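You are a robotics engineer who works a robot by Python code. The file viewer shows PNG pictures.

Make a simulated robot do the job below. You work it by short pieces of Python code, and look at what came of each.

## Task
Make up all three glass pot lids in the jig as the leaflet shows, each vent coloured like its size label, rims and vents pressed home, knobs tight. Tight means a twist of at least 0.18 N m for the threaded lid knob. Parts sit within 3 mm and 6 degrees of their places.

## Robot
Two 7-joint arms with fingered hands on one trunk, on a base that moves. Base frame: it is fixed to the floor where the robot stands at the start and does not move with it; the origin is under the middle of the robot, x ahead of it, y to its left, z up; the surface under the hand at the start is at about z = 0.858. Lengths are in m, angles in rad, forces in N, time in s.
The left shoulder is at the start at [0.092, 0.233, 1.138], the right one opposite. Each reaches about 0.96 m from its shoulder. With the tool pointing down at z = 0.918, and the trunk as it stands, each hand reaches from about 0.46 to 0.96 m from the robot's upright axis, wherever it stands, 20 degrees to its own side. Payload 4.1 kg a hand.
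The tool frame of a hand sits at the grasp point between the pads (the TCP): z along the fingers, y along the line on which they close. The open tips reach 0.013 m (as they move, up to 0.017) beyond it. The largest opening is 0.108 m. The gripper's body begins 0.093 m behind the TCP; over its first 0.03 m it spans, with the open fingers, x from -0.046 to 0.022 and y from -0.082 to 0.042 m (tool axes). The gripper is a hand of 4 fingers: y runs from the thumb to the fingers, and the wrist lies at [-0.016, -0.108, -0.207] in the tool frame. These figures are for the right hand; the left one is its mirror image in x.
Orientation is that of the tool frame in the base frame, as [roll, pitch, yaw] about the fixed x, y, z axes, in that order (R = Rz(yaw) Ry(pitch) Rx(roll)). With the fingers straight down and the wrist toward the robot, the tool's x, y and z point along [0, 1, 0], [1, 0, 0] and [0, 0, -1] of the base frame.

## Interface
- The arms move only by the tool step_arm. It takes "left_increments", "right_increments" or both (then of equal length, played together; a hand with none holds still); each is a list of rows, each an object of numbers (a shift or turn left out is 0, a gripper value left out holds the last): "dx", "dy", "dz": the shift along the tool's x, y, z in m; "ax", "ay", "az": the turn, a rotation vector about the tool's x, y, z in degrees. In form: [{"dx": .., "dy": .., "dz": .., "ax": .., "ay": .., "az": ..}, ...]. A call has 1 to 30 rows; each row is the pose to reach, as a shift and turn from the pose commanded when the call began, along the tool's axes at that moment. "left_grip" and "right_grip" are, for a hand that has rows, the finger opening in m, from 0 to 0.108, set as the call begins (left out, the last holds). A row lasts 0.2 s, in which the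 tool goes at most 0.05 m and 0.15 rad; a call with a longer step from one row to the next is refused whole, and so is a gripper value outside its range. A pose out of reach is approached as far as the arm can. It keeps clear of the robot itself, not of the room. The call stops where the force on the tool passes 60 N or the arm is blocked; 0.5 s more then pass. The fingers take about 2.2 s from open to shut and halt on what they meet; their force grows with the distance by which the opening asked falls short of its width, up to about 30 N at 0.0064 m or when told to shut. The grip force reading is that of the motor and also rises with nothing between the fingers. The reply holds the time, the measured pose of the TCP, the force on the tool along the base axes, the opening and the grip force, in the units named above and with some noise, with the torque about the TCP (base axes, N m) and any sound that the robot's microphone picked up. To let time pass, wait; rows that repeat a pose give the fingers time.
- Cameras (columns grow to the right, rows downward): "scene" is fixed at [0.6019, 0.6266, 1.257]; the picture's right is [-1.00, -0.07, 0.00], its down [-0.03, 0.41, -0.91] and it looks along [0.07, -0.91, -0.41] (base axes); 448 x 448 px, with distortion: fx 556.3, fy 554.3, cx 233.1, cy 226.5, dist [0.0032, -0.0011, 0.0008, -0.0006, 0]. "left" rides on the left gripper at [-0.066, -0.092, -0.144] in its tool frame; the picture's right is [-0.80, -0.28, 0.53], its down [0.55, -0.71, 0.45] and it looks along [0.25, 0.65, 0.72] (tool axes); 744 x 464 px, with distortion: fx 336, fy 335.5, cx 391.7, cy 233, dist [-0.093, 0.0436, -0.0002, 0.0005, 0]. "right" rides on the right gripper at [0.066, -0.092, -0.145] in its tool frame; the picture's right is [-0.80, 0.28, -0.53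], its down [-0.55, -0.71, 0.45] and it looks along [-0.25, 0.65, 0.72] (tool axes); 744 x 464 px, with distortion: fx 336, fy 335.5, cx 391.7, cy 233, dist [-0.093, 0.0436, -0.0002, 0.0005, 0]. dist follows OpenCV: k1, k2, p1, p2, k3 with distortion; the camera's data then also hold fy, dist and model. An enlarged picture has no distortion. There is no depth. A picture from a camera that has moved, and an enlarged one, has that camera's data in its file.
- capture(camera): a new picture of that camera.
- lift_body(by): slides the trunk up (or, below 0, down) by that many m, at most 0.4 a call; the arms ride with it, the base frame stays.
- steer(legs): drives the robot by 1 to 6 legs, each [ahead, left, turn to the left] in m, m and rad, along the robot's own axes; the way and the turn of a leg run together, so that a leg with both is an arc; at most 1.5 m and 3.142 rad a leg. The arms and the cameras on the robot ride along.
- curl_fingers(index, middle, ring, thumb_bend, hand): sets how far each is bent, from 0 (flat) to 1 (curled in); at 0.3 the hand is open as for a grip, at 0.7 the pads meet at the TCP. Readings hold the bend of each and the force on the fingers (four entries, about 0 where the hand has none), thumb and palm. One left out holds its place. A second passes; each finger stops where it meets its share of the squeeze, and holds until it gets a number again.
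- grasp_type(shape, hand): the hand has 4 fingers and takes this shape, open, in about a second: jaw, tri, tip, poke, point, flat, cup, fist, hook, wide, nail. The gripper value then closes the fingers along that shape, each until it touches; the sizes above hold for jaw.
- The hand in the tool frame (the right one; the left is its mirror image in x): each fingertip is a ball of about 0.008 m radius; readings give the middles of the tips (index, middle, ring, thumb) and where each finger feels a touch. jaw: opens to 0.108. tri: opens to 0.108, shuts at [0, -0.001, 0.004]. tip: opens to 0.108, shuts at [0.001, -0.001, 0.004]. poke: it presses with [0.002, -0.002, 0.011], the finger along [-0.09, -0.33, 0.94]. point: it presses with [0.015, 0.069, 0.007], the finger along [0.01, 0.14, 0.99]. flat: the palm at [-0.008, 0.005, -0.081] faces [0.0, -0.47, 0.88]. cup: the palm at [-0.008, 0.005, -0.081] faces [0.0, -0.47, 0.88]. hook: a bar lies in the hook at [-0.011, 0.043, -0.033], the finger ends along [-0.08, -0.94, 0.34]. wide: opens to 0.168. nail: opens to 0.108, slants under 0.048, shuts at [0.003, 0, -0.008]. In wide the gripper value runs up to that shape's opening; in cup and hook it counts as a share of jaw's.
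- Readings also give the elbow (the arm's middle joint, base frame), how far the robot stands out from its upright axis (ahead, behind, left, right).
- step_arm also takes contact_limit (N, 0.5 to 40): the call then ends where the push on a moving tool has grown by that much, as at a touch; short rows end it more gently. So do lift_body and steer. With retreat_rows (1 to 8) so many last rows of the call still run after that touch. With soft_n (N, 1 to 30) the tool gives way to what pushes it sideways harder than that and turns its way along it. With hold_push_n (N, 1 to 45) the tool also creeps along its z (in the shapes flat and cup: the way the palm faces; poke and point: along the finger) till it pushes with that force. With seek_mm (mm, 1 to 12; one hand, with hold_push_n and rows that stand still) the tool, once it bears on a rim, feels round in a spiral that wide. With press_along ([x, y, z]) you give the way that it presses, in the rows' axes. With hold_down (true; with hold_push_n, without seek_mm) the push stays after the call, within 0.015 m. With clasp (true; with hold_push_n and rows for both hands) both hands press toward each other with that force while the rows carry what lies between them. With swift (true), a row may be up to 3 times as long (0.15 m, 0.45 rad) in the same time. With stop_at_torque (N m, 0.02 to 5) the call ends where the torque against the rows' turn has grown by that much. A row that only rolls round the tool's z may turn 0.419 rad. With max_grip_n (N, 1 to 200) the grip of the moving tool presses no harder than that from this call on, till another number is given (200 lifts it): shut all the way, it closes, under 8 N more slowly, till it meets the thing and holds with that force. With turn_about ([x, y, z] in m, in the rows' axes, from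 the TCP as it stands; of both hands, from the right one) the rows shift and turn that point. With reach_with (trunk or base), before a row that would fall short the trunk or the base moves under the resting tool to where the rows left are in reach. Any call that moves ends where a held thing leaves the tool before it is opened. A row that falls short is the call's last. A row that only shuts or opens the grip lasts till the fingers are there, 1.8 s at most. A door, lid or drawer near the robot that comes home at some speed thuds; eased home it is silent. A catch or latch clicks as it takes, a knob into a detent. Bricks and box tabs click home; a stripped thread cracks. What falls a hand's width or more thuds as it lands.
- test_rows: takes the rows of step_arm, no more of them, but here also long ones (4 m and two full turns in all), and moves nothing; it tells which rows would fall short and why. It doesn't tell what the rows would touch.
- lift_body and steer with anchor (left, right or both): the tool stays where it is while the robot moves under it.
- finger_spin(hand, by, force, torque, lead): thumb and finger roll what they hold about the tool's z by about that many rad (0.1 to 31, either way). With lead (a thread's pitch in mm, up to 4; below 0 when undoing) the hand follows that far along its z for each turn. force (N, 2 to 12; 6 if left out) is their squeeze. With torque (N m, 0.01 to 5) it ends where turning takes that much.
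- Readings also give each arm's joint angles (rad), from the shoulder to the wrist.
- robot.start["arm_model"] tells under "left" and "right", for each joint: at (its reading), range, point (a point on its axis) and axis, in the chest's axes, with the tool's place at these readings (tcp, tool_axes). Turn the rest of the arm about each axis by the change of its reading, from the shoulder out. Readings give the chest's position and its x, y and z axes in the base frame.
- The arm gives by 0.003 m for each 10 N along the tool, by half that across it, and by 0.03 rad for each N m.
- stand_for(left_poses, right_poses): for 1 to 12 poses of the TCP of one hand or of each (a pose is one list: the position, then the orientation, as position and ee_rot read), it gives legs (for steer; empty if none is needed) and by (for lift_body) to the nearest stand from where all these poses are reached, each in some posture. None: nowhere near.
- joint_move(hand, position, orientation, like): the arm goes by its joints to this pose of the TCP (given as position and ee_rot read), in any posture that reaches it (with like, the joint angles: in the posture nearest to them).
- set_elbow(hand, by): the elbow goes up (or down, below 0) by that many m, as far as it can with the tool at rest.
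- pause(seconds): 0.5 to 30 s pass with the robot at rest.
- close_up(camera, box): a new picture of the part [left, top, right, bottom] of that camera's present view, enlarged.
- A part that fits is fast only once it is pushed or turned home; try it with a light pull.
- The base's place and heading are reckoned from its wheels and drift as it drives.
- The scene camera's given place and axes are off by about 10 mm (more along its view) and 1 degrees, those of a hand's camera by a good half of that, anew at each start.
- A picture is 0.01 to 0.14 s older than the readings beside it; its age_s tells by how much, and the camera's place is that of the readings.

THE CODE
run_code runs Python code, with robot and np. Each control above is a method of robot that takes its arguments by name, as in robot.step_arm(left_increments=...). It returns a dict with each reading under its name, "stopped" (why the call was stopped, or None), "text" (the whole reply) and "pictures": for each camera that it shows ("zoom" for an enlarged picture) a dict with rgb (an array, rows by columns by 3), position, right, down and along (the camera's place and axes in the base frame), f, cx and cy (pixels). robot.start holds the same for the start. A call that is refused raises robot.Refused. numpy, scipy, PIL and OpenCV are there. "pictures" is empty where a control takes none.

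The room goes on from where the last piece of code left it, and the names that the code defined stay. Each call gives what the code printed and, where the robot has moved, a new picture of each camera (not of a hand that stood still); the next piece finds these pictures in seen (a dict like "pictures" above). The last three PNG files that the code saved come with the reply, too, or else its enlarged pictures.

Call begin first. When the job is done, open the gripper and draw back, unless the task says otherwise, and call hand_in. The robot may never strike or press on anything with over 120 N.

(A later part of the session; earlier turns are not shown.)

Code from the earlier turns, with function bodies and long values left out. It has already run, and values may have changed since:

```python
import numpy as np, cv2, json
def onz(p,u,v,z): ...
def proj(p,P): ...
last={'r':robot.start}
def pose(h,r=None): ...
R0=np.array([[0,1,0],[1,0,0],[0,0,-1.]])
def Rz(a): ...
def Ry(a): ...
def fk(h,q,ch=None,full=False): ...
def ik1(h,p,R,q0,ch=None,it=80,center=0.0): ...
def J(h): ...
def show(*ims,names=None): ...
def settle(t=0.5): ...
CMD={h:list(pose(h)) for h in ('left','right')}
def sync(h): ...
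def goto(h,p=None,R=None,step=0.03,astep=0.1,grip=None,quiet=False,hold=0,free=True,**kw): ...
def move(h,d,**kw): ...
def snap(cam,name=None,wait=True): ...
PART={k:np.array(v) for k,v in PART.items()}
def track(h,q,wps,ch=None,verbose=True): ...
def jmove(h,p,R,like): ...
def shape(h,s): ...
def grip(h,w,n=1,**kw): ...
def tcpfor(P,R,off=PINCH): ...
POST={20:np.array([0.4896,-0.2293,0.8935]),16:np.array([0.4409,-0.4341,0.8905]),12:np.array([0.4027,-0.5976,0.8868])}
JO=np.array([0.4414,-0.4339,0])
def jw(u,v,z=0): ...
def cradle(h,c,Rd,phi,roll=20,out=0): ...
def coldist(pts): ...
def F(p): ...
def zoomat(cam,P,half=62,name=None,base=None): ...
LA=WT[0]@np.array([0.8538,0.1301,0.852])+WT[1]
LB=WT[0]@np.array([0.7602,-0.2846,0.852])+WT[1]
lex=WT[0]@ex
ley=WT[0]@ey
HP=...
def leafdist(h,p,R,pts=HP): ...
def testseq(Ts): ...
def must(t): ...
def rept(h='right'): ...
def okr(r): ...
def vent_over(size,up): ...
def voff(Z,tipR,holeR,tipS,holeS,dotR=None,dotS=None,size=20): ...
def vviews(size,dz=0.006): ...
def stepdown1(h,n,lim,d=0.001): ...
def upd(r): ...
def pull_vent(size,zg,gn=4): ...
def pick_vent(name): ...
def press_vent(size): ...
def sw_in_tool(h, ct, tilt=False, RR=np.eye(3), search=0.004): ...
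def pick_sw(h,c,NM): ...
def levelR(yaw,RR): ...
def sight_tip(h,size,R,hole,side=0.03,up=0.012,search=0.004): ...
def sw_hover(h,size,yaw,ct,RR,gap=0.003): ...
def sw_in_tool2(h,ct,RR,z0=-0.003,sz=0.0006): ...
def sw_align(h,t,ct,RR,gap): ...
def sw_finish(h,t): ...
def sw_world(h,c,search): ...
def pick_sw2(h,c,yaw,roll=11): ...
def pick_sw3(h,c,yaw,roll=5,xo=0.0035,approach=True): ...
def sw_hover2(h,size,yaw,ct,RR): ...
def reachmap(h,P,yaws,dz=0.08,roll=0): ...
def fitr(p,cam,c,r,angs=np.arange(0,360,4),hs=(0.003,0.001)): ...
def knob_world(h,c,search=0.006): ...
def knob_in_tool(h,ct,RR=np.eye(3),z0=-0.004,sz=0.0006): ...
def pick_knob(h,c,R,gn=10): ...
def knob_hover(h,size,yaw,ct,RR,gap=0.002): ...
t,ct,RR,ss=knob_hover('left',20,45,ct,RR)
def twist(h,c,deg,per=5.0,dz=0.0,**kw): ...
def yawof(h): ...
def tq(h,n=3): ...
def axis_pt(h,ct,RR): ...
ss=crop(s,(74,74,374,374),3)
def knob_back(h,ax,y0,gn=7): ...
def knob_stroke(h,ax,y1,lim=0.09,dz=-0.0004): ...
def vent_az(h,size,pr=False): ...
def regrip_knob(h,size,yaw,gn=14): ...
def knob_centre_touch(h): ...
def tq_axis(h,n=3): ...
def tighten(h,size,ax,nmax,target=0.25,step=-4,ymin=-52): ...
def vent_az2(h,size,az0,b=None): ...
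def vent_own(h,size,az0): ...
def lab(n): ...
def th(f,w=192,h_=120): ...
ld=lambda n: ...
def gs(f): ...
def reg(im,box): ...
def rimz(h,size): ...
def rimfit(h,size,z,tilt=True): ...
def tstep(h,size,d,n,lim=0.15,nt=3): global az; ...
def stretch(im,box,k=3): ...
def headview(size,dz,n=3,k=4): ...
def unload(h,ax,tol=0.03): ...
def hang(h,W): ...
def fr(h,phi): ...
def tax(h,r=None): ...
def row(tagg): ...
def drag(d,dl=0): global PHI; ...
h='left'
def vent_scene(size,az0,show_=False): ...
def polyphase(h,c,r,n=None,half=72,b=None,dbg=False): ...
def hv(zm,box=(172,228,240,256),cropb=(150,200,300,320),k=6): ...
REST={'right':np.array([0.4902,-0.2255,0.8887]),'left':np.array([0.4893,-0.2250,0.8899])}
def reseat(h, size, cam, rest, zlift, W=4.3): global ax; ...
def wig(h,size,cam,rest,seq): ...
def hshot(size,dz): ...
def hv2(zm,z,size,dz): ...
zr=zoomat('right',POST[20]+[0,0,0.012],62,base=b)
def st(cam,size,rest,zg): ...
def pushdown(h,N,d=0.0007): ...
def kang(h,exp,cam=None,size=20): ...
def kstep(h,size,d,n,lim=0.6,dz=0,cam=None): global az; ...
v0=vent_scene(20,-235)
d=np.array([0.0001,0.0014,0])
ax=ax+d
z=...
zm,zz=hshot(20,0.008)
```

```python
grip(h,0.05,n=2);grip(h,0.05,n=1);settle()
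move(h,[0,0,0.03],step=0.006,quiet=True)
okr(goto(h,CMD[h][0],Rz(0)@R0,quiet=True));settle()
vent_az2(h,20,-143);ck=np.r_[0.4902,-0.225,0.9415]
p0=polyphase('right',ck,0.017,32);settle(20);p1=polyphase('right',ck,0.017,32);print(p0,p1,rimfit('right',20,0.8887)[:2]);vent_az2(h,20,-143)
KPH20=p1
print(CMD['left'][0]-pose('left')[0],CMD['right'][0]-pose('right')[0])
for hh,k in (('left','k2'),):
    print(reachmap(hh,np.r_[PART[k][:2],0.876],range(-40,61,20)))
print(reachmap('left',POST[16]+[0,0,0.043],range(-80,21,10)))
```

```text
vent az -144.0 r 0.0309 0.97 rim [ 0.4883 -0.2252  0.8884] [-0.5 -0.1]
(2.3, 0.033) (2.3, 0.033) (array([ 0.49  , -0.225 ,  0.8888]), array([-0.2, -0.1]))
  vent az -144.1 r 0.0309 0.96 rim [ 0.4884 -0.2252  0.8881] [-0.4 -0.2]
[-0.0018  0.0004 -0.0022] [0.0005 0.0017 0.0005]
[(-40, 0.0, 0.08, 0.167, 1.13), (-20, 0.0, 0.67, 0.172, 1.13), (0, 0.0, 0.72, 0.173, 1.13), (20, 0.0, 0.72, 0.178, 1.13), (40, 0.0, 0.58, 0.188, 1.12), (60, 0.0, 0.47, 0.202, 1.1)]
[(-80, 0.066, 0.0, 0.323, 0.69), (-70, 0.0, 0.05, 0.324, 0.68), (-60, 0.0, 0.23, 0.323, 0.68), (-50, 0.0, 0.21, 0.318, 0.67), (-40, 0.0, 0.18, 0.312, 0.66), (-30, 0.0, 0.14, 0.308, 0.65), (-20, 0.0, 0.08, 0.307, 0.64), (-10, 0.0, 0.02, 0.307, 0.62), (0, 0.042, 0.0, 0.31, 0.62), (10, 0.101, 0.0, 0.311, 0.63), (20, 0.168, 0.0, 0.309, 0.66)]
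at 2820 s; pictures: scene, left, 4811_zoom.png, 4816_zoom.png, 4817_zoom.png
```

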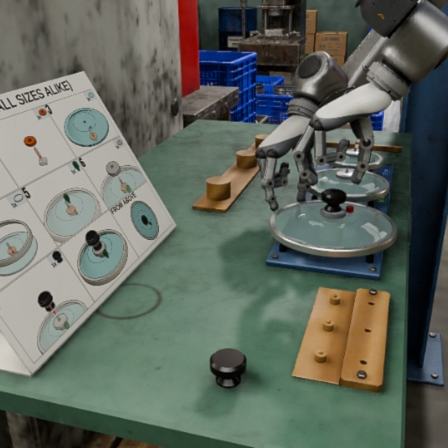

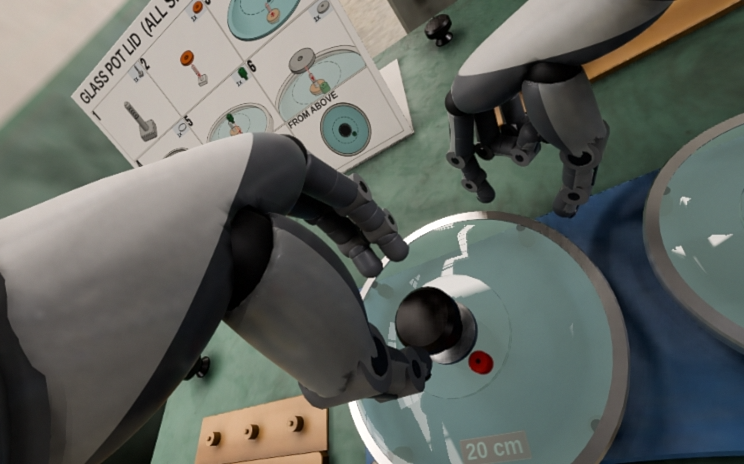

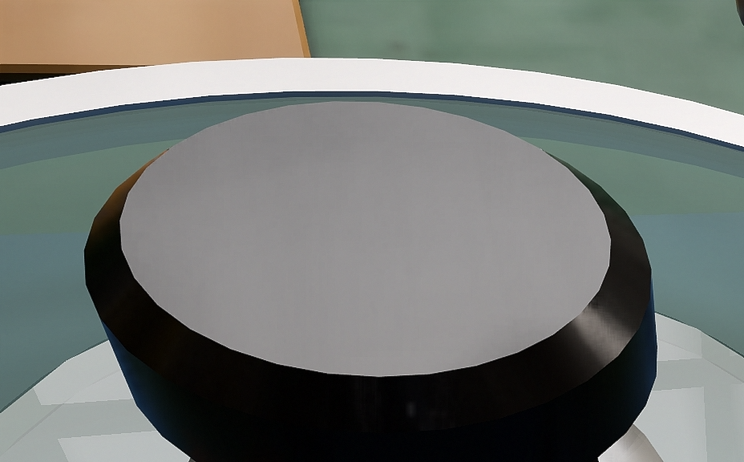

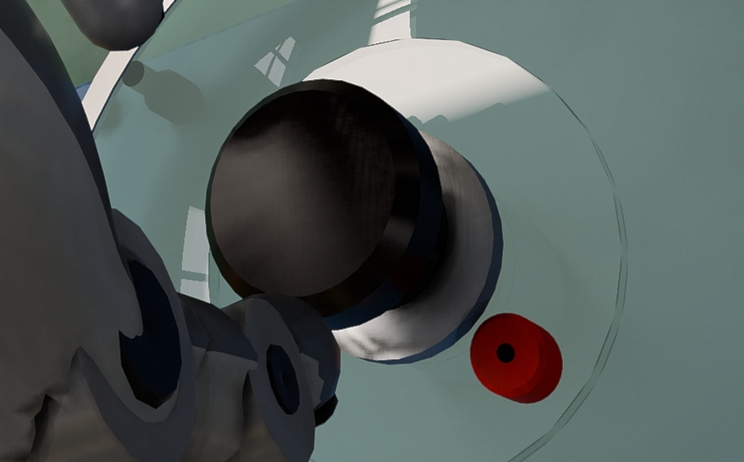

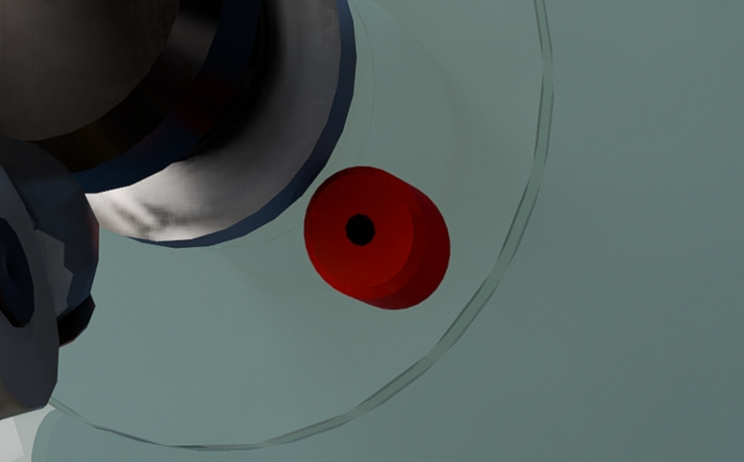

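```python
sync('left');sync('right')
c16=np.r_[POST[16][:2],0.8855]
for phi in (25,35,45,55):
  for roll in (15,25,32):
    p,R=cradle('right',c16,0.0823,phi,roll,0)
    o=track('right',J('right'),[(CMD['right'][0]+[0,0,0.1],CMD['right'][1]),(p+[0,0,0.1],R),(p,R)],verbose=False)
    print(phi,roll,p.round(3),[ (round(float(x[1]),3),round(float(x[2]),2)) for x in o], round(leafdist('right',p,R),3))
okr(move('right',[0.01,-0.01,0.11],step=0.015,quiet=True))
okr(move('left',[0,0,0.06],step=0.015,quiet=True))
grip('left',0.06,n=1)
R=Rz(10)@R0;KO=np.array([0.0007,0.002,-0.004]);c=np.r_[PART['k2'][:2],0.880]
must(testseq([{'left':(tcpfor(c+[0,0,0.14],R,KO),R)},{'left':(tcpfor(c,R,KO),R)}]))
okr(goto('left',tcpfor(c+[0,0,0.14],R,KO),R,quiet=True));okr(goto('left',tcpfor(c+[0,0,0.04],R,KO),R,step=0.02))
cw,im=knob_world('left',c,0.008);show(im)
```

```text
25 15 [ 0.478 -0.508  0.89 ] [(0.0, 0.12), (0.0, 0.39), (0.0, 0.53)] 0.311
25 25 [ 0.479 -0.508  0.889] [(0.0, 0.12), (0.0, 0.43), (0.0, 0.34)] 0.311
25 32 [ 0.479 -0.509  0.889] [(0.0, 0.12), (0.0, 0.42), (0.0, 0.19)] 0.311
35 15 [ 0.491 -0.5    0.89 ] [(0.0, 0.12), (0.0, 0.42), (0.0, 0.34)] 0.296
35 25 [ 0.492 -0.501  0.889] [(0.0, 0.12), (0.0, 0.35), (0.0, 0.16)] 0.296
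35 32 [ 0.492 -0.501  0.889] [(0.0, 0.12), (0.0, 0.3), (0.0, 0.04)] 0.296
45 15 [ 0.503 -0.491  0.89 ] [(0.0, 0.12), (0.0, 0.34), (0.0, 0.21)] 0.281
45 25 [ 0.503 -0.491  0.889] [(0.0, 0.12), (0.0, 0.25), (0.0, 0.04)] 0.279
45 32 [ 0.504 -0.492  0.889] [(0.0, 0.12), (0.0, 0.18), (0.03, 0.0)] 0.278
55 15 [ 0.512 -0.479  0.89 ] [(0.0, 0.12), (0.0, 0.25), (0.0, 0.11)] 0.262
55 25 [ 0.513 -0.48   0.889] [(0.0, 0.12), (0.0, 0.16), (0.016, 0.0)] 0.26
55 32 [ 0.513 -0.48   0.889] [(0.0, 0.12), (0.0, 0.07), (0.067, 0.0)] 0.258
(7, 'every row is in reach')
left t 2828.9 pos [0.6334, 0.1258, 0.9167] rpy [179.9   0.   99.8] F [0.9, -0.8, 0.0] T [-0.02, -0.04, 0.01] w 0.0583 gf 0.1 ff [0.1, 0.0, 0.0, 0.0, 0.0, 0.0] stop None
  knob [0.633  0.1261 0.88  ] r 0.017 1.3 0.027 90 [0. 0. 0.]
at 2829 s; pictures: scene, right, left, show0.png
```

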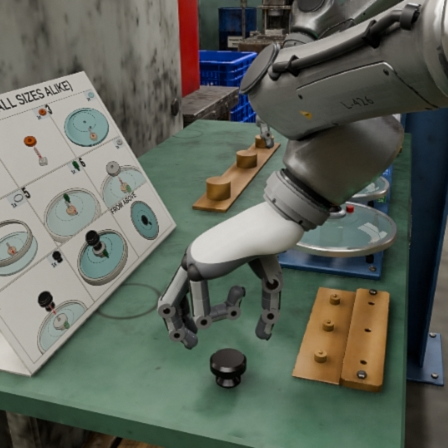

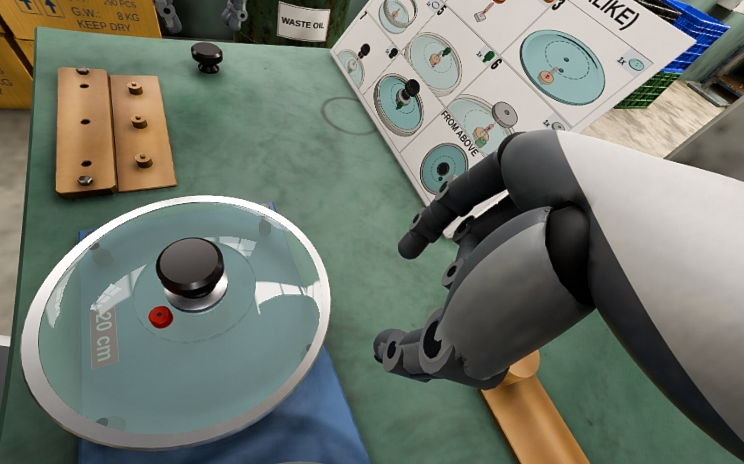

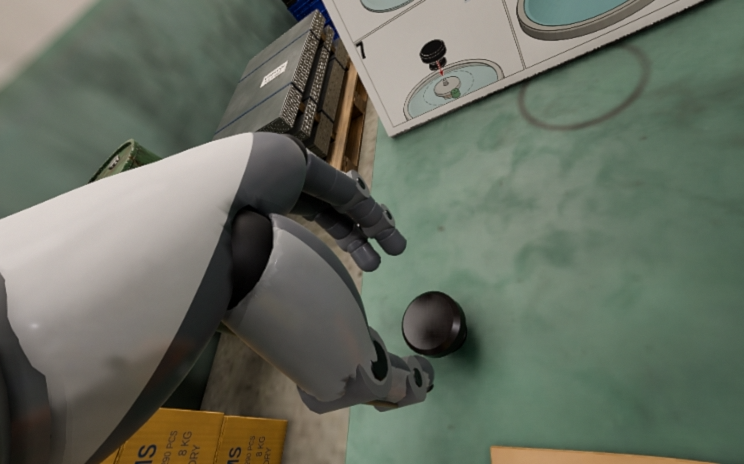

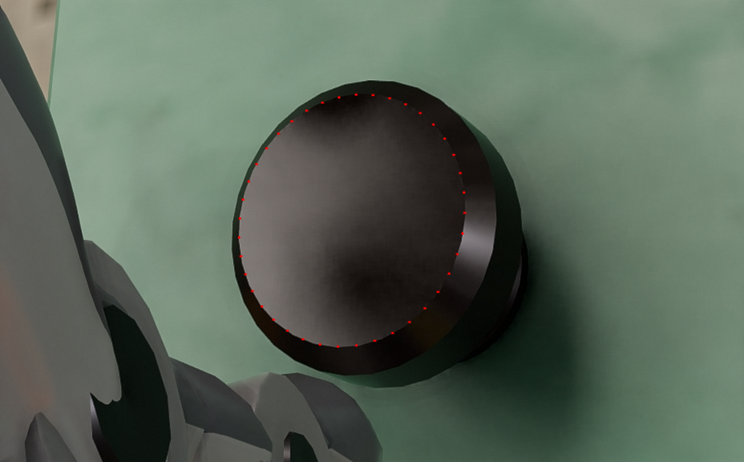

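```python
ct,RR=pick_knob('left',cw,R,gn=10)
okr(move('left',[0,0,0.13],step=0.015,quiet=True))
pr,Rr_=cradle('right',c16,0.0823,35,22,0.06)
must(testseq([{'right':(pr+[0.03,0,0.12],Rr_)}]))
okr(goto('right',pr+[0.03,0,0.12],Rr_))
```

```text
knob [0.633  0.1261 0.88  ] r 0.017 1.28 0.026 90 [0. 0. 0.]
  knob [0.6332 0.1269 0.8803] r 0.017 0.94 0.074 81 [0.1 0.1 0. ]
  F [0.03, 0.03, 0.12] w 0.0328 gf 9.9 ff [4.6, 4.5, 0.1, 0.1, 9.2, 0.0]
     index tip [-9.5 22.5  4. ] touch [-7.5 17.2  4.5] rel [ 2.  -5.3  0.5]
     middle tip [10.4 22.8  4. ] touch [ 7.  18.   4.1] rel [-3.4 -4.8  0.1]
     thumb tip [  2.2 -26.    2.7] touch [  2.1 -20.2   2.4] rel [-0.1  5.8 -0.3]
  F [-0.01, 0.2, -0.04] w 0.0321 gf 9.8 ff [4.7, 4.5, 0.1, 0.0, 9.3, 0.0]
     index tip [-9.5 22.5  4. ] touch [-7.  16.4  3.8] rel [ 2.5 -6.1 -0.2]
     middle tip [10.4 22.8  4. ] touch [ 7.3 18.   3.6] rel [-3.1 -4.8 -0.4]
     thumb tip [  2.2 -26.    2.7] touch [  2.7 -20.2   3. ] rel [0.5 5.8 0.3]
  knob in tool [ 0.99 -0.35 -5.19] tilt [0.  0.1] score 0.8 res 0.2 [53, 30, 16]
(3, 'every row is in reach')
right t 2844.1 pos [0.5566, -0.5481, 1.0119] rpy [-179.5  -22.1  123.7] F [0.0, -0.1, -0.6] T [0.03, 0.0, 0.0] w 0.0478 gf 0.1 ff [0.1, 0.1, 0.0, 0.0, 0.1, 0.0] stop None
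at 2844 s; pictures: scene, right, left, show0.png
```

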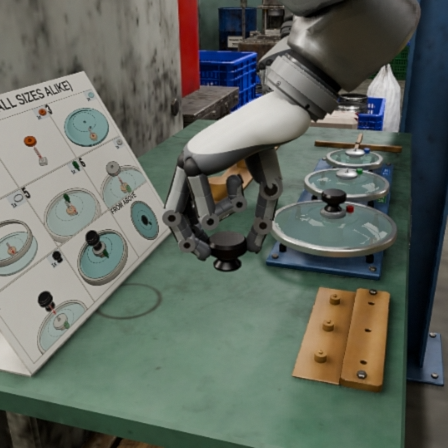

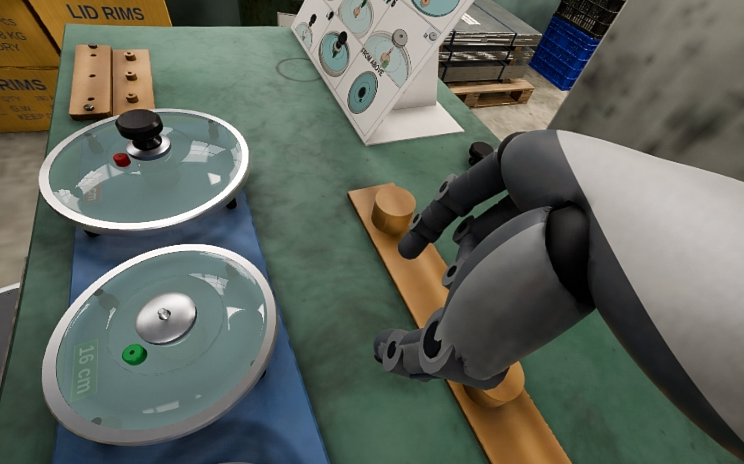

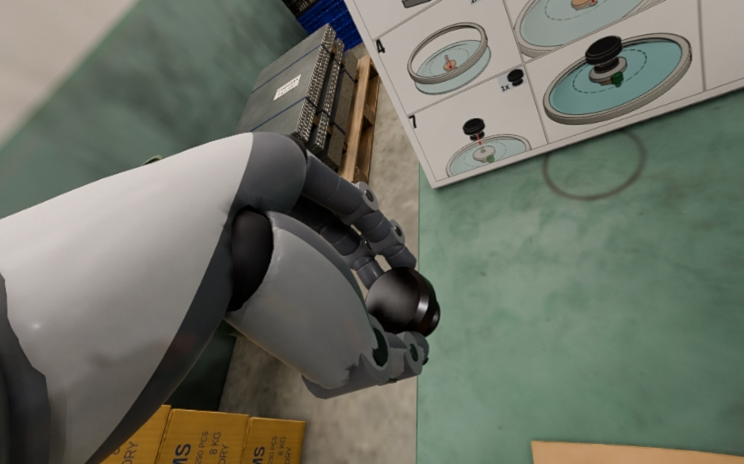

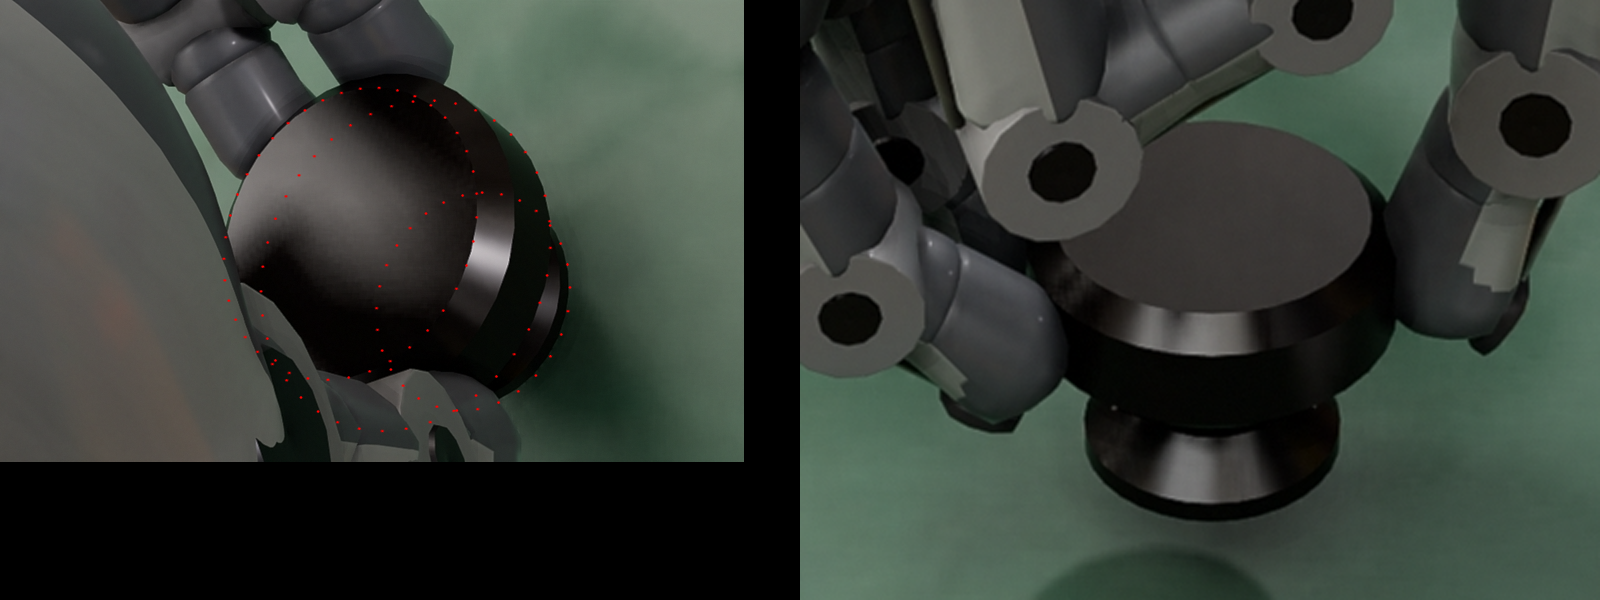

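```python
h='left';R=Rz(-22)@R0;p=np.r_[POST[16][:2]+[0.005,0.03],1.02]
must(testseq([{h:(np.array([0.54,-0.15,1.03]),Rz(-10)@R0)},{h:(p,R)}]))
okr(goto(h,[0.54,-0.15,1.03],Rz(-10)@R0,step=0.025,quiet=True));okr(goto(h,p,R,step=0.025))
t,ct,RR,ss=knob_hover(h,16,-22,ct,RR)
zr=zoomat('right',t+[0,0,0.008],50);show(ss,zr)
```

```text
(8, "left hand would fall short: row 8 (row 8: the arm would meet the robot's body; short by 0.012 m and 0.017 rad; the last pose is in reach with the trunk moved by 0.1 m; with reach_with the robot looks for a place from which the rows are in reach)")
Traceback (most recent call last):
  File "code268", line 2, in <module>
    must(testseq([{h:(np.array([0.54,-0.15,1.03]),Rz(-10)@R0)},{h:(p,R)}]))
    ~~~~^^^^^^^^^^^^^^^^^^^^^^^^^^^^^^^^^^^^^^^^^^^^^^^^^^^^^^^^^^^^^^^^^^^
  File "code98", line 4, in must
    print(t);assert 'every row is in reach' in t[1]
                    ^^^^^^^^^^^^^^^^^^^^^^^^^^^^^^^
AssertionError
at 2844 s; pictures: scene
```

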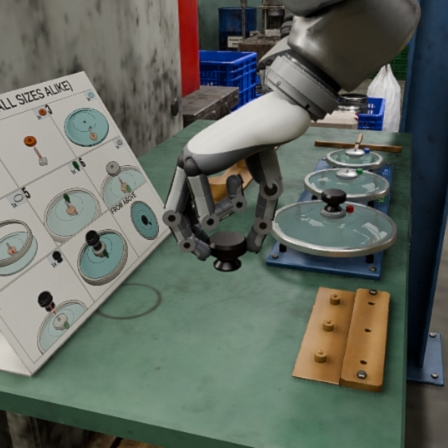

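```python
h='right';c=np.r_[PART['k3'][:2],0.880];KO=np.array([-0.0007,0.002,-0.004])
print(reachmap(h,c-[0,0,0.004],range(-60,21,10)))
print(reachmap(h,POST[12]+[0,0,0.043],range(-70,71,10)))
R=Rz(-30)@R0
print(testseq([{h:(np.array([0.66,-0.55,1.03]),Rz(0)@R0)},{h:(tcpfor(c+[-0.03,-0.05,0.14],R,KO),R)},{h:(tcpfor(c+[0,0,0.05],R,KO),R)},{h:(tcpfor(c,R,KO),R)}]))
print(LA,LB,lex,ley)
```

```text
[(-60, 0.566, 0.0, 0.078, 0.53), (-50, 0.55, 0.0, 0.088, 0.53), (-40, 0.504, 0.0, 0.098, 0.53), (-30, 0.453, 0.0, 0.093, 0.44), (-20, 0.377, 0.0, 0.087, 0.47), (-10, 0.346, 0.0, 0.08, 0.48), (0, 0.343, 0.0, 0.073, 0.49), (10, 0.366, 0.0, 0.066, 0.49), (20, 0.314, 0.0, 0.059, 0.47)]
[(-70, 0.0, 0.12, 0.492, 0.39), (-60, 0.0, 0.12, 0.484, 0.4), (-50, 0.0, 0.1, 0.476, 0.4), (-40, 0.071, 0.0, 0.467, 0.41), (-30, 0.051, 0.0, 0.459, 0.42), (-20, 0.015, 0.0, 0.451, 0.41), (-10, 0.0, 0.04, 0.444, 0.4), (0, 0.0, 0.11, 0.438, 0.38), (10, 0.0, 0.16, 0.434, 0.36), (20, 0.0, 0.21, 0.431, 0.35), (30, 0.0, 0.25, 0.429, 0.35), (40, 0.0, 0.29, 0.428, 0.34), (50, 0.0, 0.32, 0.429, 0.34), (60, 0.0, 0.38, 0.427, 0.33), (70, 0.0, 0.42, 0.423, 0.33)]
(9, 'right hand would fall short: row 5, 6, 7, 8, 9 (row 5: joint 2, 7 at its end (1 is at the shoulder); short by 0.077 m and 0.192 rad; another posture of the arm reaches the last pose; with reach_with the robot looks for a place from which the rows are in reach)')
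[0.8564 0.1243 0.852 ] [ 0.7586 -0.2894  0.852 ] [-0.2299 -0.9732  0.    ] [ 0.46   -0.1086  0.8813]
at 2844 s; pictures: scene
```

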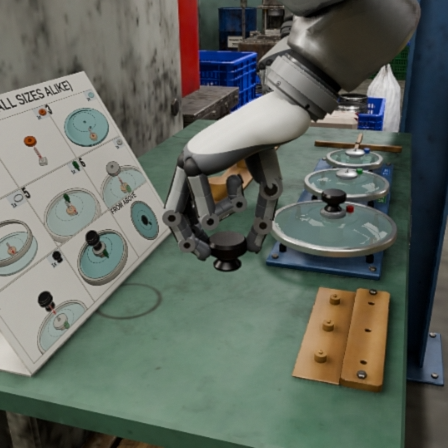

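```python
print(J('right'),last['r']['right_elbow']);print([ (j['range']) for j in robot.start['arm_model']['right']['joints']] if 'joints' in robot.start['arm_model']['right'] else robot.start['arm_model']['right'])
qP=np.array([-0.342,2.566,-0.534,1.679,0.157,0.311,2.466])
R=Rz(-30)@R0
W=[(np.array([0.55,-0.62,1.03]),Rz(-20)@R0),(np.array([0.70,-0.55,1.03]),Rz(-25)@R0),(tcpfor(c+[-0.03,-0.05,0.14],R,KO),R),(tcpfor(c+[0,0,0.05],R,KO),R),(tcpfor(c,R,KO),R)]
track(h,J(h),W);print();track(h,qP,W[1:])
print(testseq([{h:w} for w in W]))
```

```text
[-0.993  2.354  0.161  1.112  0.251  1.264  1.822] [0.2201, -0.5366, 1.2833]
{'at': [0.27541, 1.91236, 0.19478, 2.00277, -1.39749, 1.27531, -2.56337], 'range': [[-1.15192, 2.96706], [-0.40143, 2.56563], [-2.56563, 2.56563], [0.03491, 2.51327], [-2.86234, 2.86234], [-2.00713, 2.00713], [-3.00197, 3.00197]], 'point': [[0.066, -0.164, 0.0008], [0.0719, -0.2373, 0.0017], [0.0705, -0.3455, 0.0402], [0.0952, -0.5936, 0.1435], [0.1925, -0.5634, 0.1856], [0.3468, -0.3913, 0.2207], [0.3802, -0.3914, 0.177]], 'axis': [[-0.0011, -0.9549, 0.297], [-0.9614, -0.0808, -0.2631], [-0.0125, -0.9422, 0.3348], [-0.4558, 0.3034, 0.8368], [0.8135, 0.5236, 0.2532], [-0.4345, 0.8365, -0.3338], [0.6067, -0.002, -0.7949]], 'slides': [False, False, False, False, False, False, False], 'tcp': [0.4563, -0.3757, 0.0144], 'tool_axes': [[-0.0002, 1.0, -0.0027], [1.0, 0.0002, 0.0062], [0.0062, -0.0027, -1.0]]}
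[ 0.55 -0.62  1.03] [-0.37  2.57 -0.52  1.66  0.19  0.32  2.43] err 0.0022 marg 0.0 elbow [ 0.17 -0.47  1.39]
[ 0.7  -0.55  1.03] [-0.83  2.57 -0.06  1.22 -0.12  0.47  3.  ] err 0.0836 marg 0.0 elbow [ 0.25 -0.48  1.33]
[ 0.849 -0.433  1.016] [-0.99  2.57 -0.17  1.22  0.32  0.38  3.  ] err 0.3573 marg 0.0 elbow [ 0.27 -0.49  1.3 ]
[ 0.879 -0.383  0.926] [-1.09  2.57 -0.12  1.39  0.58  0.13  3.  ] err 0.4504 marg 0.0 elbow [ 0.28 -0.49  1.28]
[ 0.879 -0.383  0.876] [-1.15  2.57  0.75  1.14  1.63 -0.55  1.43] err 0.3389 marg 0.0 elbow [ 0.3  -0.48  1.28]

[ 0.7  -0.55  1.03] [-0.83  2.57 -0.06  1.22 -0.12  0.47  3.  ] err 0.0836 marg 0.0 elbow [ 0.25 -0.48  1.33]
[ 0.849 -0.433  1.016] [-0.99  2.57 -0.17  1.22  0.32  0.38  3.  ] err 0.3573 marg 0.0 elbow [ 0.27 -0.49  1.3 ]
[ 0.879 -0.383  0.926] [-1.09  2.57 -0.12  1.39  0.58  0.13  3.  ] err 0.4504 marg 0.0 elbow [ 0.28 -0.49  1.28]
[ 0.879 -0.383  0.876] [-1.15  2.57  0.75  1.14  1.63 -0.55  1.43] err 0.3389 marg 0.0 elbow [ 0.3  -0.48  1.28]
(13, 'right hand would fall short: row 6, 7, 8, 9, 10, 11, 12, 13 (row 6: joint 2, 7 at its end (1 is at the shoulder); short by 0.02 m and 0.017 rad; another posture of the arm reaches the last pose; with reach_with the robot looks for a place from which the rows are in reach)')
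at 2844 s; pictures: scene
```

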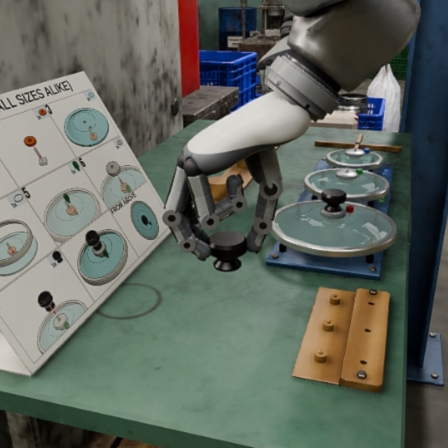

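```python
rng=np.random.default_rng(0);RG=np.array(robot.start['arm_model']['right']['range'])
def sols(h,p,R,n=60):
    out=[]
    for k in range(n):
        q=RG[:,0]+rng.random(7)*(RG[:,1]-RG[:,0]);q,er,m=ik1(h,p,R,q,None,it=80,center=0.15)
        if er<0.001 and not any(np.abs(q-o[0]).max()<0.3 for o in out): out.append((q,m))
    return sorted(out,key=lambda o:-o[1])
for yaw in (-45,-25):
    R=Rz(yaw)@R0;p=tcpfor(c+[0,0,0.1],R,KO);print('yaw',yaw)
    for q,m in sols(h,p,R)[:6]: print('  ',q.round(2),round(m,2),'elbow',fk(h,q,None,True)[2][3].round(2))
```

```text
yaw -45
   [ 1.48  0.7  -1.24  0.77  0.99 -1.35  1.21] 0.66 elbow [ 0.45 -0.35  1.13]
   [ 1.37  0.56 -0.7   0.65  0.52 -1.45  1.02] 0.55 elbow [ 0.46 -0.32  1.09]
   [ 1.39  0.37 -0.06  0.47 -0.08 -1.41  0.81] 0.44 elbow [ 0.47 -0.27  1.09]
   [ 1.46  0.28  0.44  0.35 -0.56 -1.32  0.72] 0.32 elbow [ 0.47 -0.24  1.11]
   [ 1.61  0.66 -1.41  0.27 -1.87  1.2  -2.36] 0.23 elbow [ 0.46 -0.32  1.17]
   [ 1.57  0.24  1.26  0.26 -1.36 -1.18  0.68] 0.23 elbow [ 0.47 -0.23  1.13]
yaw -25
   [ 1.5   0.84 -1.38  0.93  1.19 -1.13  0.95] 0.87 elbow [ 0.43 -0.4   1.15]
   [ 1.34  0.73 -0.87  0.87  0.83 -1.31  0.81] 0.69 elbow [ 0.44 -0.38  1.1 ]
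   [ 1.31  0.39  0.06  0.67  0.02 -1.4   0.42] 0.61 elbow [ 0.47 -0.29  1.06]
   [ 1.45  0.23  0.78  0.52 -0.65 -1.27  0.22] 0.49 elbow [ 0.47 -0.24  1.09]
   [ 1.53  0.2   1.12  0.48 -0.97 -1.18  0.17] 0.44 elbow [ 0.47 -0.22  1.11]
   [ 1.63  0.2   1.63  0.45 -1.44 -1.06  0.13] 0.41 elbow [ 0.47 -0.22  1.14]
at 2844 s; pictures: none, as the robot has not moved
```

```python
qA=np.array([1.5,0.84,-1.38,0.93,1.19,-1.13,0.95])
print('JO',JO,'column corners',[jw(np.array([u,v,0])).round(2) for u,v in ((-0.02,-0.61),(-0.28,-0.61))])
def rmap(h,q0,P,yaws,via=None):
    out=[]
    for yaw in yaws:
        R=Rz(yaw)@R0;o=track(h,q0,(via or [])+[(P+[0,0,0.08],R),(P,R)],verbose=False)
        out.append((yaw,round(float(max(o[-2][1],o[-1][1])),3),round(float(o[-1][2]),2),round(float(coldist(fk(h,o[-1][0],None,True)[2])),2)))
    return out
print(12,rmap(h,qA,POST[12]+[0,0,0.043],range(-120,21,15)))
print(16,rmap(h,qA,POST[16]+[0,0,0.043],range(-120,21,15)))
pS,RS=np.array([0.62,-0.52,1.22]),Rz(10)@R0
o=track(h,J(h),[(pS,RS)]);qS=o[-1][0]
pE,RE=np.array([0.68,-0.52,1.22]),Rz(-20)@R0
o=track(h,qA,[(pE,RE)]);qE=o[-1][0]
for t_ in np.linspace(0,1,9):
    q=qS+(qE-qS)*t_;pp,RR_,pts,axs=fk(h,q,None,True);print(round(t_,2),pp.round(2),'elbow',pts[3].round(2),'wrist',pts[5].round(2),'col',round(coldist(np.vstack([pts,pp])),2),'leaf',round(leafdist(h,pp,RR_),2))
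```

```text
Traceback (most recent call last):
  File "code272", line 2, in <module>
    print('JO',JO,'column corners',[jw(np.array([u,v,0])).round(2) for u,v in ((-0.02,-0.61),(-0.28,-0.61))])
                                    ~~^^^^^^^^^^^^^^^^^^^
TypeError: jw() missing 1 required positional argument: 'v'
at 2844 s; pictures: none, as the robot has not moved
```

```python
print('JO',JO,'column corners',[np.round(jw(u,v),2) for u,v in ((-0.02,-0.61),(-0.28,-0.61))])
def rmap(h,q0,P,yaws,via=None):
    out=[]
    for yaw in yaws:
        R=Rz(yaw)@R0;o=track(h,q0,(via or [])+[(P+[0,0,0.08],R),(P,R)],verbose=False)
        out.append((yaw,round(float(max(o[-2][1],o[-1][1])),3),round(float(o[-1][2]),2),round(float(coldist(fk(h,o[-1][0],None,True)[2])),2)))
    return out
print(12,rmap(h,qA,POST[12]+[0,0,0.043],range(-120,21,15)))
print(16,rmap(h,qA,POST[16]+[0,0,0.043],range(-120,21,15)))
pS,RS=np.array([0.62,-0.52,1.22]),Rz(10)@R0
o=track(h,J(h),[(pS,RS)]);qS=o[-1][0]
pE,RE=np.array([0.68,-0.52,1.22]),Rz(-20)@R0
o=track(h,qA,[(pE,RE)]);qE=o[-1][0]
for t_ in np.linspace(0,1,9):
    q=qS+(qE-qS)*t_;pp,RR_,pts,axs=fk(h,q,None,True);print(round(t_,2),pp.round(2),'elbow',pts[3].round(2),'wrist',pts[5].round(2),'col',round(coldist(np.vstack([pts,pp])),2),'leaf',round(leafdist(h,pp,RR_),2))
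```

```text
JO [ 0.4422 -0.4306  0.    ] column corners [array([ 0.29, -1.02,  0.  ]), array([ 0.03, -0.96,  0.  ])]
12 [(-120, 0.0, 0.17, 0.37), (-105, 0.0, 0.22, 0.37), (-90, 0.0, 0.16, 0.37), (-75, 0.0, 0.12, 0.37), (-60, 0.0, 0.11, 0.38), (-45, 0.0, 0.12, 0.39), (-30, 0.0, 0.16, 0.39), (-15, 0.0, 0.21, 0.39), (0, 0.0, 0.27, 0.39), (15, 0.0, 0.33, 0.37)]
16 [(-120, 0.043, 0.0, 0.47), (-105, 0.0, 0.03, 0.44), (-90, 0.0, 0.0, 0.42), (-75, 0.032, 0.0, 0.4), (-60, 0.057, 0.0, 0.38), (-45, 0.069, 0.0, 0.37), (-30, 0.067, 0.0, 0.37), (-15, 0.049, 0.0, 0.37), (0, 0.021, 0.0, 0.38), (15, 0.0, 0.02, 0.38)]
[ 0.62 -0.52  1.22] [-0.49  2.5   0.1   1.05 -0.22  1.05  2.51] err 0.0 marg 0.07 elbow [ 0.19 -0.48  1.37]
[ 0.68 -0.52  1.22] [ 1.79  1.45 -1.3   1.42  1.47 -1.46  0.71] err 0.0 marg 0.55 elbow [ 0.27 -0.54  1.27]
0.0 [ 0.62 -0.52  1.22] elbow [ 0.19 -0.48  1.37] wrist [ 0.52 -0.55  1.43] col 0.48 leaf 0.31
0.12 [ 0.63 -0.59  1.33] elbow [ 0.13 -0.51  1.36] wrist [ 0.44 -0.62  1.46] col 0.42 leaf 0.41
0.25 [ 0.6  -0.68  1.41] elbow [ 0.09 -0.54  1.33] wrist [ 0.38 -0.68  1.46] col 0.35 leaf 0.55
0.38 [ 0.58 -0.78  1.43] elbow [ 0.08 -0.57  1.29] wrist [ 0.35 -0.72  1.42] col 0.3 leaf 0.65
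0.5 [ 0.58 -0.84  1.38] elbow [ 0.09 -0.59  1.25] wrist [ 0.37 -0.74  1.38] col 0.28 leaf 0.69
0.62 [ 0.62 -0.84  1.31] elbow [ 0.13 -0.6   1.22] wrist [ 0.41 -0.73  1.35] col 0.31 leaf 0.64
0.75 [ 0.67 -0.77  1.24] elbow [ 0.18 -0.59  1.21] wrist [ 0.48 -0.68  1.35] col 0.38 leaf 0.54
0.88 [ 0.7  -0.65  1.21] elbow [ 0.23 -0.57  1.23] wrist [ 0.54 -0.6   1.38] col 0.42 leaf 0.4
1.0 [ 0.68 -0.52  1.22] elbow [ 0.27 -0.54  1.27] wrist [ 0.57 -0.5   1.43] col 0.47 leaf 0.29
at 2844 s; pictures: none, as the robot has not moved
```

```python
must(testseq([{h:(pS,RS)}]));okr(goto(h,pS,RS))
jmove(h,pE,RE,qE)
shape(h,'tri');grip(h,0.06,n=2)
R=Rz(-35)@R0
W=[(tcpfor(c+[-0.03,-0.06,0.15],R,KO),R),(tcpfor(c+[0,0,0.05],R,KO),R),(tcpfor(c,R,KO),R)]
print(testseq([{h:w} for w in W]),[round(leafdist(h,*w),3) for w in W]);track(h,J(h),W)
```

```text
(3, 'every row is in reach')
right t 2846.9 pos [0.6202, -0.5191, 1.2201] rpy [179.8   0.2 100.2] F [-0.2, 0.1, -0.9] T [-0.01, -0.02, 0.01] w 0.0478 gf 0.1 ff [0.1, 0.1, 0.1, 0.1, 0.1, 0.0] stop None
right t 2851.9 pos [0.68, -0.5206, 1.2206] rpy [-179.8    0.    69.7] F [0.0, -0.2, -0.6] T [-0.01, -0.01, 0.01] w 0.0475 gf 0.1 ff [0.1, 0.0, 0.0, 0.0, 0.0, 0.1] stop None
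[ 1.735  1.449 -1.206  1.44   1.44  -1.501  0.721]
(7, 'every row is in reach') [np.float64(0.128), np.float64(0.1), np.float64(0.101)]
[ 0.849 -0.443  1.026] [ 1.55  0.95 -1.38  1.    1.19 -1.25  1.06] err 0.0 marg 0.75 elbow [ 0.41 -0.43  1.18]
[ 0.879 -0.383  0.926] [ 1.43  0.77 -1.35  0.9   1.06 -1.18  1.16] err 0.0 marg 0.83 elbow [ 0.44 -0.39  1.12]
[ 0.879 -0.383  0.876] [ 1.34  0.74 -1.31  0.88  0.99 -1.14  1.18] err 0.0 marg 0.84 elbow [ 0.44 -0.38  1.09]
at 2855 s; pictures: scene, right
```

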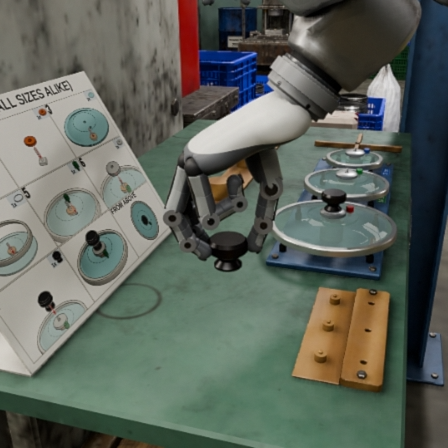

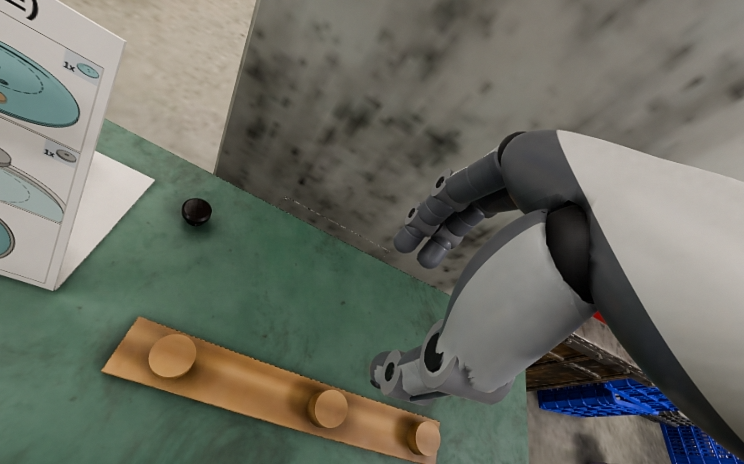

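```python
print(HP)
b=snap(h);cam=F(b)
print('bottom corner',onz(cam,53,290,0.851),'back corner',onz(cam,155,179,0.851),'knob',onz(cam,197,209,0.880),PART['k3'])
for q_ in (LB,LB+ley*0.31): print(proj(cam,q_))
print('camera',cam['position'],CMD[h][0]+CMD[h][1]@[0.066,-0.092,-0.145])
for yaw in (-60,-35,-20,0,20,40):
  for roll in (0,15,25):
    R=Rz(yaw)@R0@Ry(roll);p=tcpfor(c,R,KO);print(yaw,roll,'camera',round(leafdist(h,p,R,np.array([[0.066,-0.092,-0.145]])),3),'wrist',round(leafdist(h,p,R,np.array([[-0.016,-0.108,-0.207]])),3),'all',round(leafdist(h,p,R),3))
```

```text
[[ 0.     0.046  0.01 ]
 [ 0.011  0.053 -0.04 ]
 [-0.011  0.053 -0.04 ]
 [ 0.02   0.042 -0.09 ]
 [-0.04   0.046 -0.03 ]
 [-0.04   0.03  -0.025]
 [-0.046  0.042 -0.09 ]
 [-0.051 -0.03  -0.12 ]
 [-0.04  -0.01  -0.025]]
bottom corner [ 0.7571 -0.2757  0.851 ] back corner [ 0.9453 -0.32    0.851 ] knob [ 0.8973 -0.3905  0.88  ] [ 0.8802 -0.3848  0.878 ]
[ 68.9875 290.6764]
[141.3625  38.6404]
camera [ 0.6184 -0.4247  1.3606] [ 0.6164 -0.4266  1.3652]
-60 0 camera 0.03 wrist 0.062 all 0.076
-60 15 camera 0.001 wrist 0.095 all 0.096
-60 25 camera 0.02 wrist 0.117 all 0.107
-35 0 camera 0.011 wrist 0.089 all 0.101
-35 15 camera 0.03 wrist 0.127 all 0.127
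-35 25 camera 0.05 wrist 0.151 all 0.133
-20 0 camera 0.032 wrist 0.107 all 0.113
-20 15 camera 0.049 wrist 0.145 all 0.126
-20 25 camera 0.07 wrist 0.171 all 0.135
0 0 camera 0.055 wrist 0.13 all 0.106
0 15 camera 0.077 wrist 0.167 all 0.118
0 25 camera 0.096 wrist 0.193 all 0.13
20 0 camera 0.084 wrist 0.15 all 0.093
20 15 camera 0.103 wrist 0.184 all 0.109
20 25 camera 0.12 wrist 0.209 all 0.122
40 0 camera 0.114 wrist 0.166 all 0.079
40 15 camera 0.128 wrist 0.194 all 0.097
40 25 camera 0.14 wrist 0.216 all 0.112
at 2855 s; pictures: scene
```

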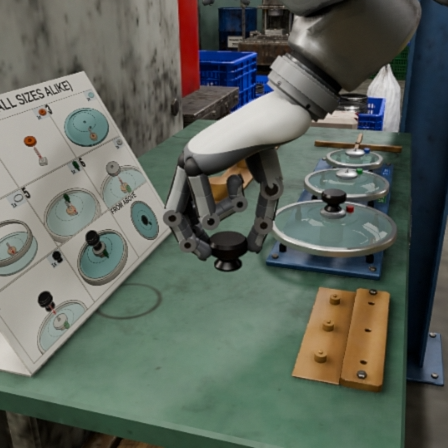

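```python
HP=np.vstack([HP,[[0.066,-0.092,-0.145],[-0.016,-0.108,-0.207]]])
c=np.array([0.893,-0.389,0.880])
for yaw in (10,20,30):
    R=Rz(yaw)@R0
    W=[(tcpfor(c+[-0.06,-0.08,0.16],R,KO),R),(tcpfor(c+[0,0,0.06],R,KO),R),(tcpfor(c,R,KO),R)]
    print(yaw,testseq([{h:w} for w in W]),[round(leafdist(h,*w),3) for w in W]);track(h,J(h),W)
R=Rz(20)@R0
W=[(tcpfor(c+[-0.06,-0.08,0.16],R,KO),R),(tcpfor(c+[-0.01,-0.01,0.07],R,KO),R)]
must(testseq([{h:w} for w in W]))
okr(goto(h,*W[0],step=0.025,quiet=True));okr(goto(h,*W[1],step=0.012))
cw,im=knob_world(h,c,0.015);show(im)
```

```text
10 (7, 'every row is in reach') [np.float64(0.123), np.float64(0.084), np.float64(0.111)]
[ 0.831 -0.469  1.036] [ 1.47  1.04 -1.12  0.9   1.57 -1.13 -0.  ] err 0.0 marg 0.86 elbow [ 0.39 -0.46  1.18]
[ 0.891 -0.389  0.936] [ 1.42  0.73 -1.06  0.6   1.44 -1.01 -0.04] err 0.0 marg 0.56 elbow [ 0.45 -0.37  1.12]
[ 0.891 -0.389  0.876] [ 1.33  0.69 -1.    0.58  1.39 -0.95 -0.06] err 0.0 marg 0.54 elbow [ 0.45 -0.37  1.09]
20 (7, 'right hand would fall short: row 6, 7 (row 6: the arm is stretched; short by 0.024 m and 0.0 rad; no clear posture reaches the last pose from here; it does with the base 0.1 m ahead and 0.0 to the left; it does with the tool turned by [0.175, -0.489, 0.0] rad about the base axes; with reach_with the robot looks for a place from which the rows are in reach)') [np.float64(0.119), np.float64(0.077), np.float64(0.104)]
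[ 0.831 -0.469  1.036] [ 1.49  0.98 -1.04  0.72  1.66 -1.2  -0.3 ] err 0.0 marg 0.69 elbow [ 0.41 -0.44  1.18]
[ 0.891 -0.389  0.936] [ 1.49  0.62 -1.    0.27  1.6  -1.07 -0.47] err 0.0096 marg 0.24 elbow [ 0.46 -0.33  1.14]
[ 0.891 -0.389  0.876] [ 1.41  0.59 -1.    0.28  1.61 -0.99 -0.49] err 0.0112 marg 0.25 elbow [ 0.46 -0.33  1.1 ]
30 (7, 'right hand would fall short: row 4, 5, 6, 7 (row 4: the arm is stretched; short by 0.004 m and 0.017 rad; no clear posture reaches the last pose from here; it does with the base 0.1 m ahead and 0.0 to the left; it does with the tool turned by [-0.14, -0.506, 0.0] rad about the base axes; with reach_with the robot looks for a place from which the rows are in reach)') [np.float64(0.116), np.float64(0.07), np.float64(0.098)]
[ 0.831 -0.469  1.036] [ 1.58  0.8  -0.85  0.28  1.59 -1.35 -0.73] err 0.0046 marg 0.25 elbow [ 0.44 -0.38  1.19]
[ 0.891 -0.389  0.936] [ 1.36  0.78 -0.92  0.67  1.58 -1.13 -0.44] err 0.0263 marg 0.64 elbow [ 0.44 -0.4   1.11]
[ 0.891 -0.389  0.876] [ 1.28  0.75 -0.92  0.67  1.57 -1.05 -0.46] err 0.028 marg 0.64 elbow [ 0.44 -0.4   1.08]
(6, 'every row is in reach')
right t 2860.7 pos [0.8846, -0.3988, 0.9455] rpy [-179.9    0.1  110.3] F [0.3, -0.6, -0.4] T [-0.01, 0.05, 0.02] w 0.0601 gf 0.0 ff [0.0, 0.0, 0.0, 0.0, 0.1, 0.0] stop None
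  knob [ 0.8966 -0.3889  0.88  ] r 0.0169 1.02 0.024 89 [ 0. -0.  0.]
at 2861 s; pictures: scene, right, show0.png
```

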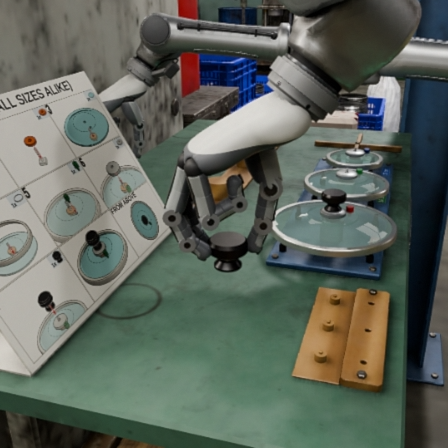

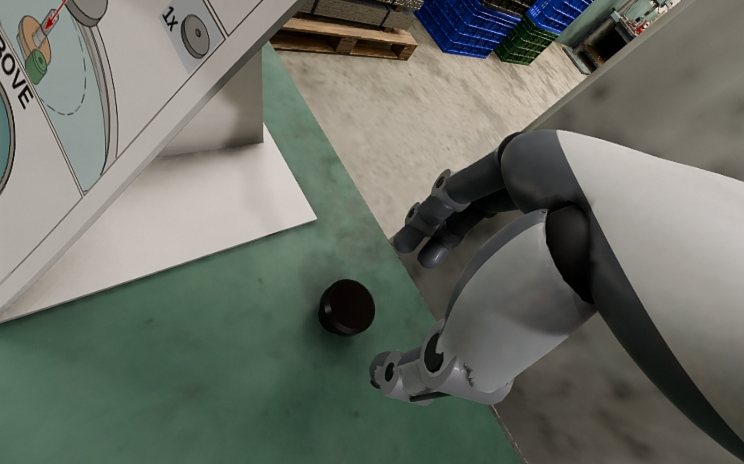

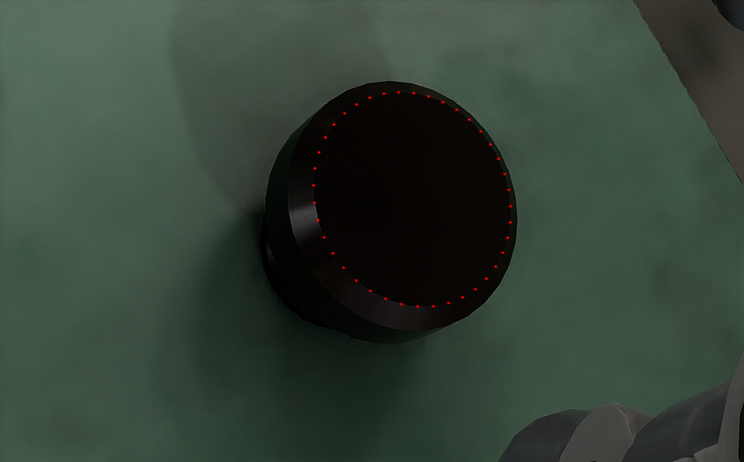

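```python
R=Rz(6)@R0
W=[(tcpfor(cw+[-0.003,-0.003,0.045],R,KO),R),(tcpfor(cw,R,KO),R)]
must(testseq([{h:w} for w in W]));print([round(leafdist(h,*w),3) for w in W]);track(h,J(h),W)
okr(goto(h,*W[0],step=0.008,astep=0.05))
ct3,RR3=pick_knob(h,cw,R,gn=10)
```

```text
(2, 'every row is in reach')
[np.float64(0.095), np.float64(0.115)]
[ 0.89  -0.392  0.921] [ 1.4   0.76 -1.15  0.68  1.44 -0.96  0.1 ] err 0.0 marg 0.64 elbow [ 0.44 -0.39  1.12]
[ 0.893 -0.389  0.876] [ 1.34  0.71 -1.11  0.62  1.41 -0.91  0.07] err 0.0 marg 0.58 elbow [ 0.45 -0.37  1.09]
right t 2863.5 pos [0.8892, -0.3905, 0.9213] rpy [-179.9    0.1   96.2] F [-0.7, -0.5, 0.0] T [0.03, 0.01, -0.03] w 0.0601 gf 0.1 ff [0.0, 0.0, 0.0, 0.0, 0.0, 0.0] stop None
  knob [ 0.8982 -0.3892  0.88  ] r 0.0169 1.02 0.026 83 [ 0. -0.  0.]
  knob [ 0.8981 -0.3891  0.8803] r 0.017 1.12 0.025 88 [0. 0. 0.]
  F [0.18, 0.37, 0.52] w 0.0301 gf 9.8 ff [5.6, 4.5, 0.0, 0.1, 9.9, 0.0]
     index tip [10.5 22.1  5.6] touch [ 7.9 17.   4.9] rel [-2.6 -5.1 -0.7]
     middle tip [-8.8 21.8  4.8] touch [-8.4 17.5  4.1] rel [ 0.4 -4.3 -0.7]
     thumb tip [ -2.8 -25.5   2.4] touch [  0.5 -21.3   2.4] rel [3.3 4.2 0. ]
  F [-0.09, 0.38, -0.16] w 0.0301 gf 10.3 ff [5.7, 4.6, 0.0, 0.0, 9.8, 0.1]
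     index tip [10.5 22.1  5.6] touch [ 7.2 17.4  4.9] rel [-3.3 -4.7 -0.7]
     middle tip [-8.8 21.8  4.8] touch [-7.2 17.2  3.5] rel [ 1.6 -4.6 -1.3]
     thumb tip [ -2.8 -25.5   2.4] touch [  0.3 -21.4   3.6] rel [3.1 4.1 1.2]
  knob in tool [-0.3   0.72 -3.3 ] tilt [-0.4 -0.1] score 0.88 res 0.18 [53, 28, 17]
at 2876 s; pictures: scene, right, show0.png
```

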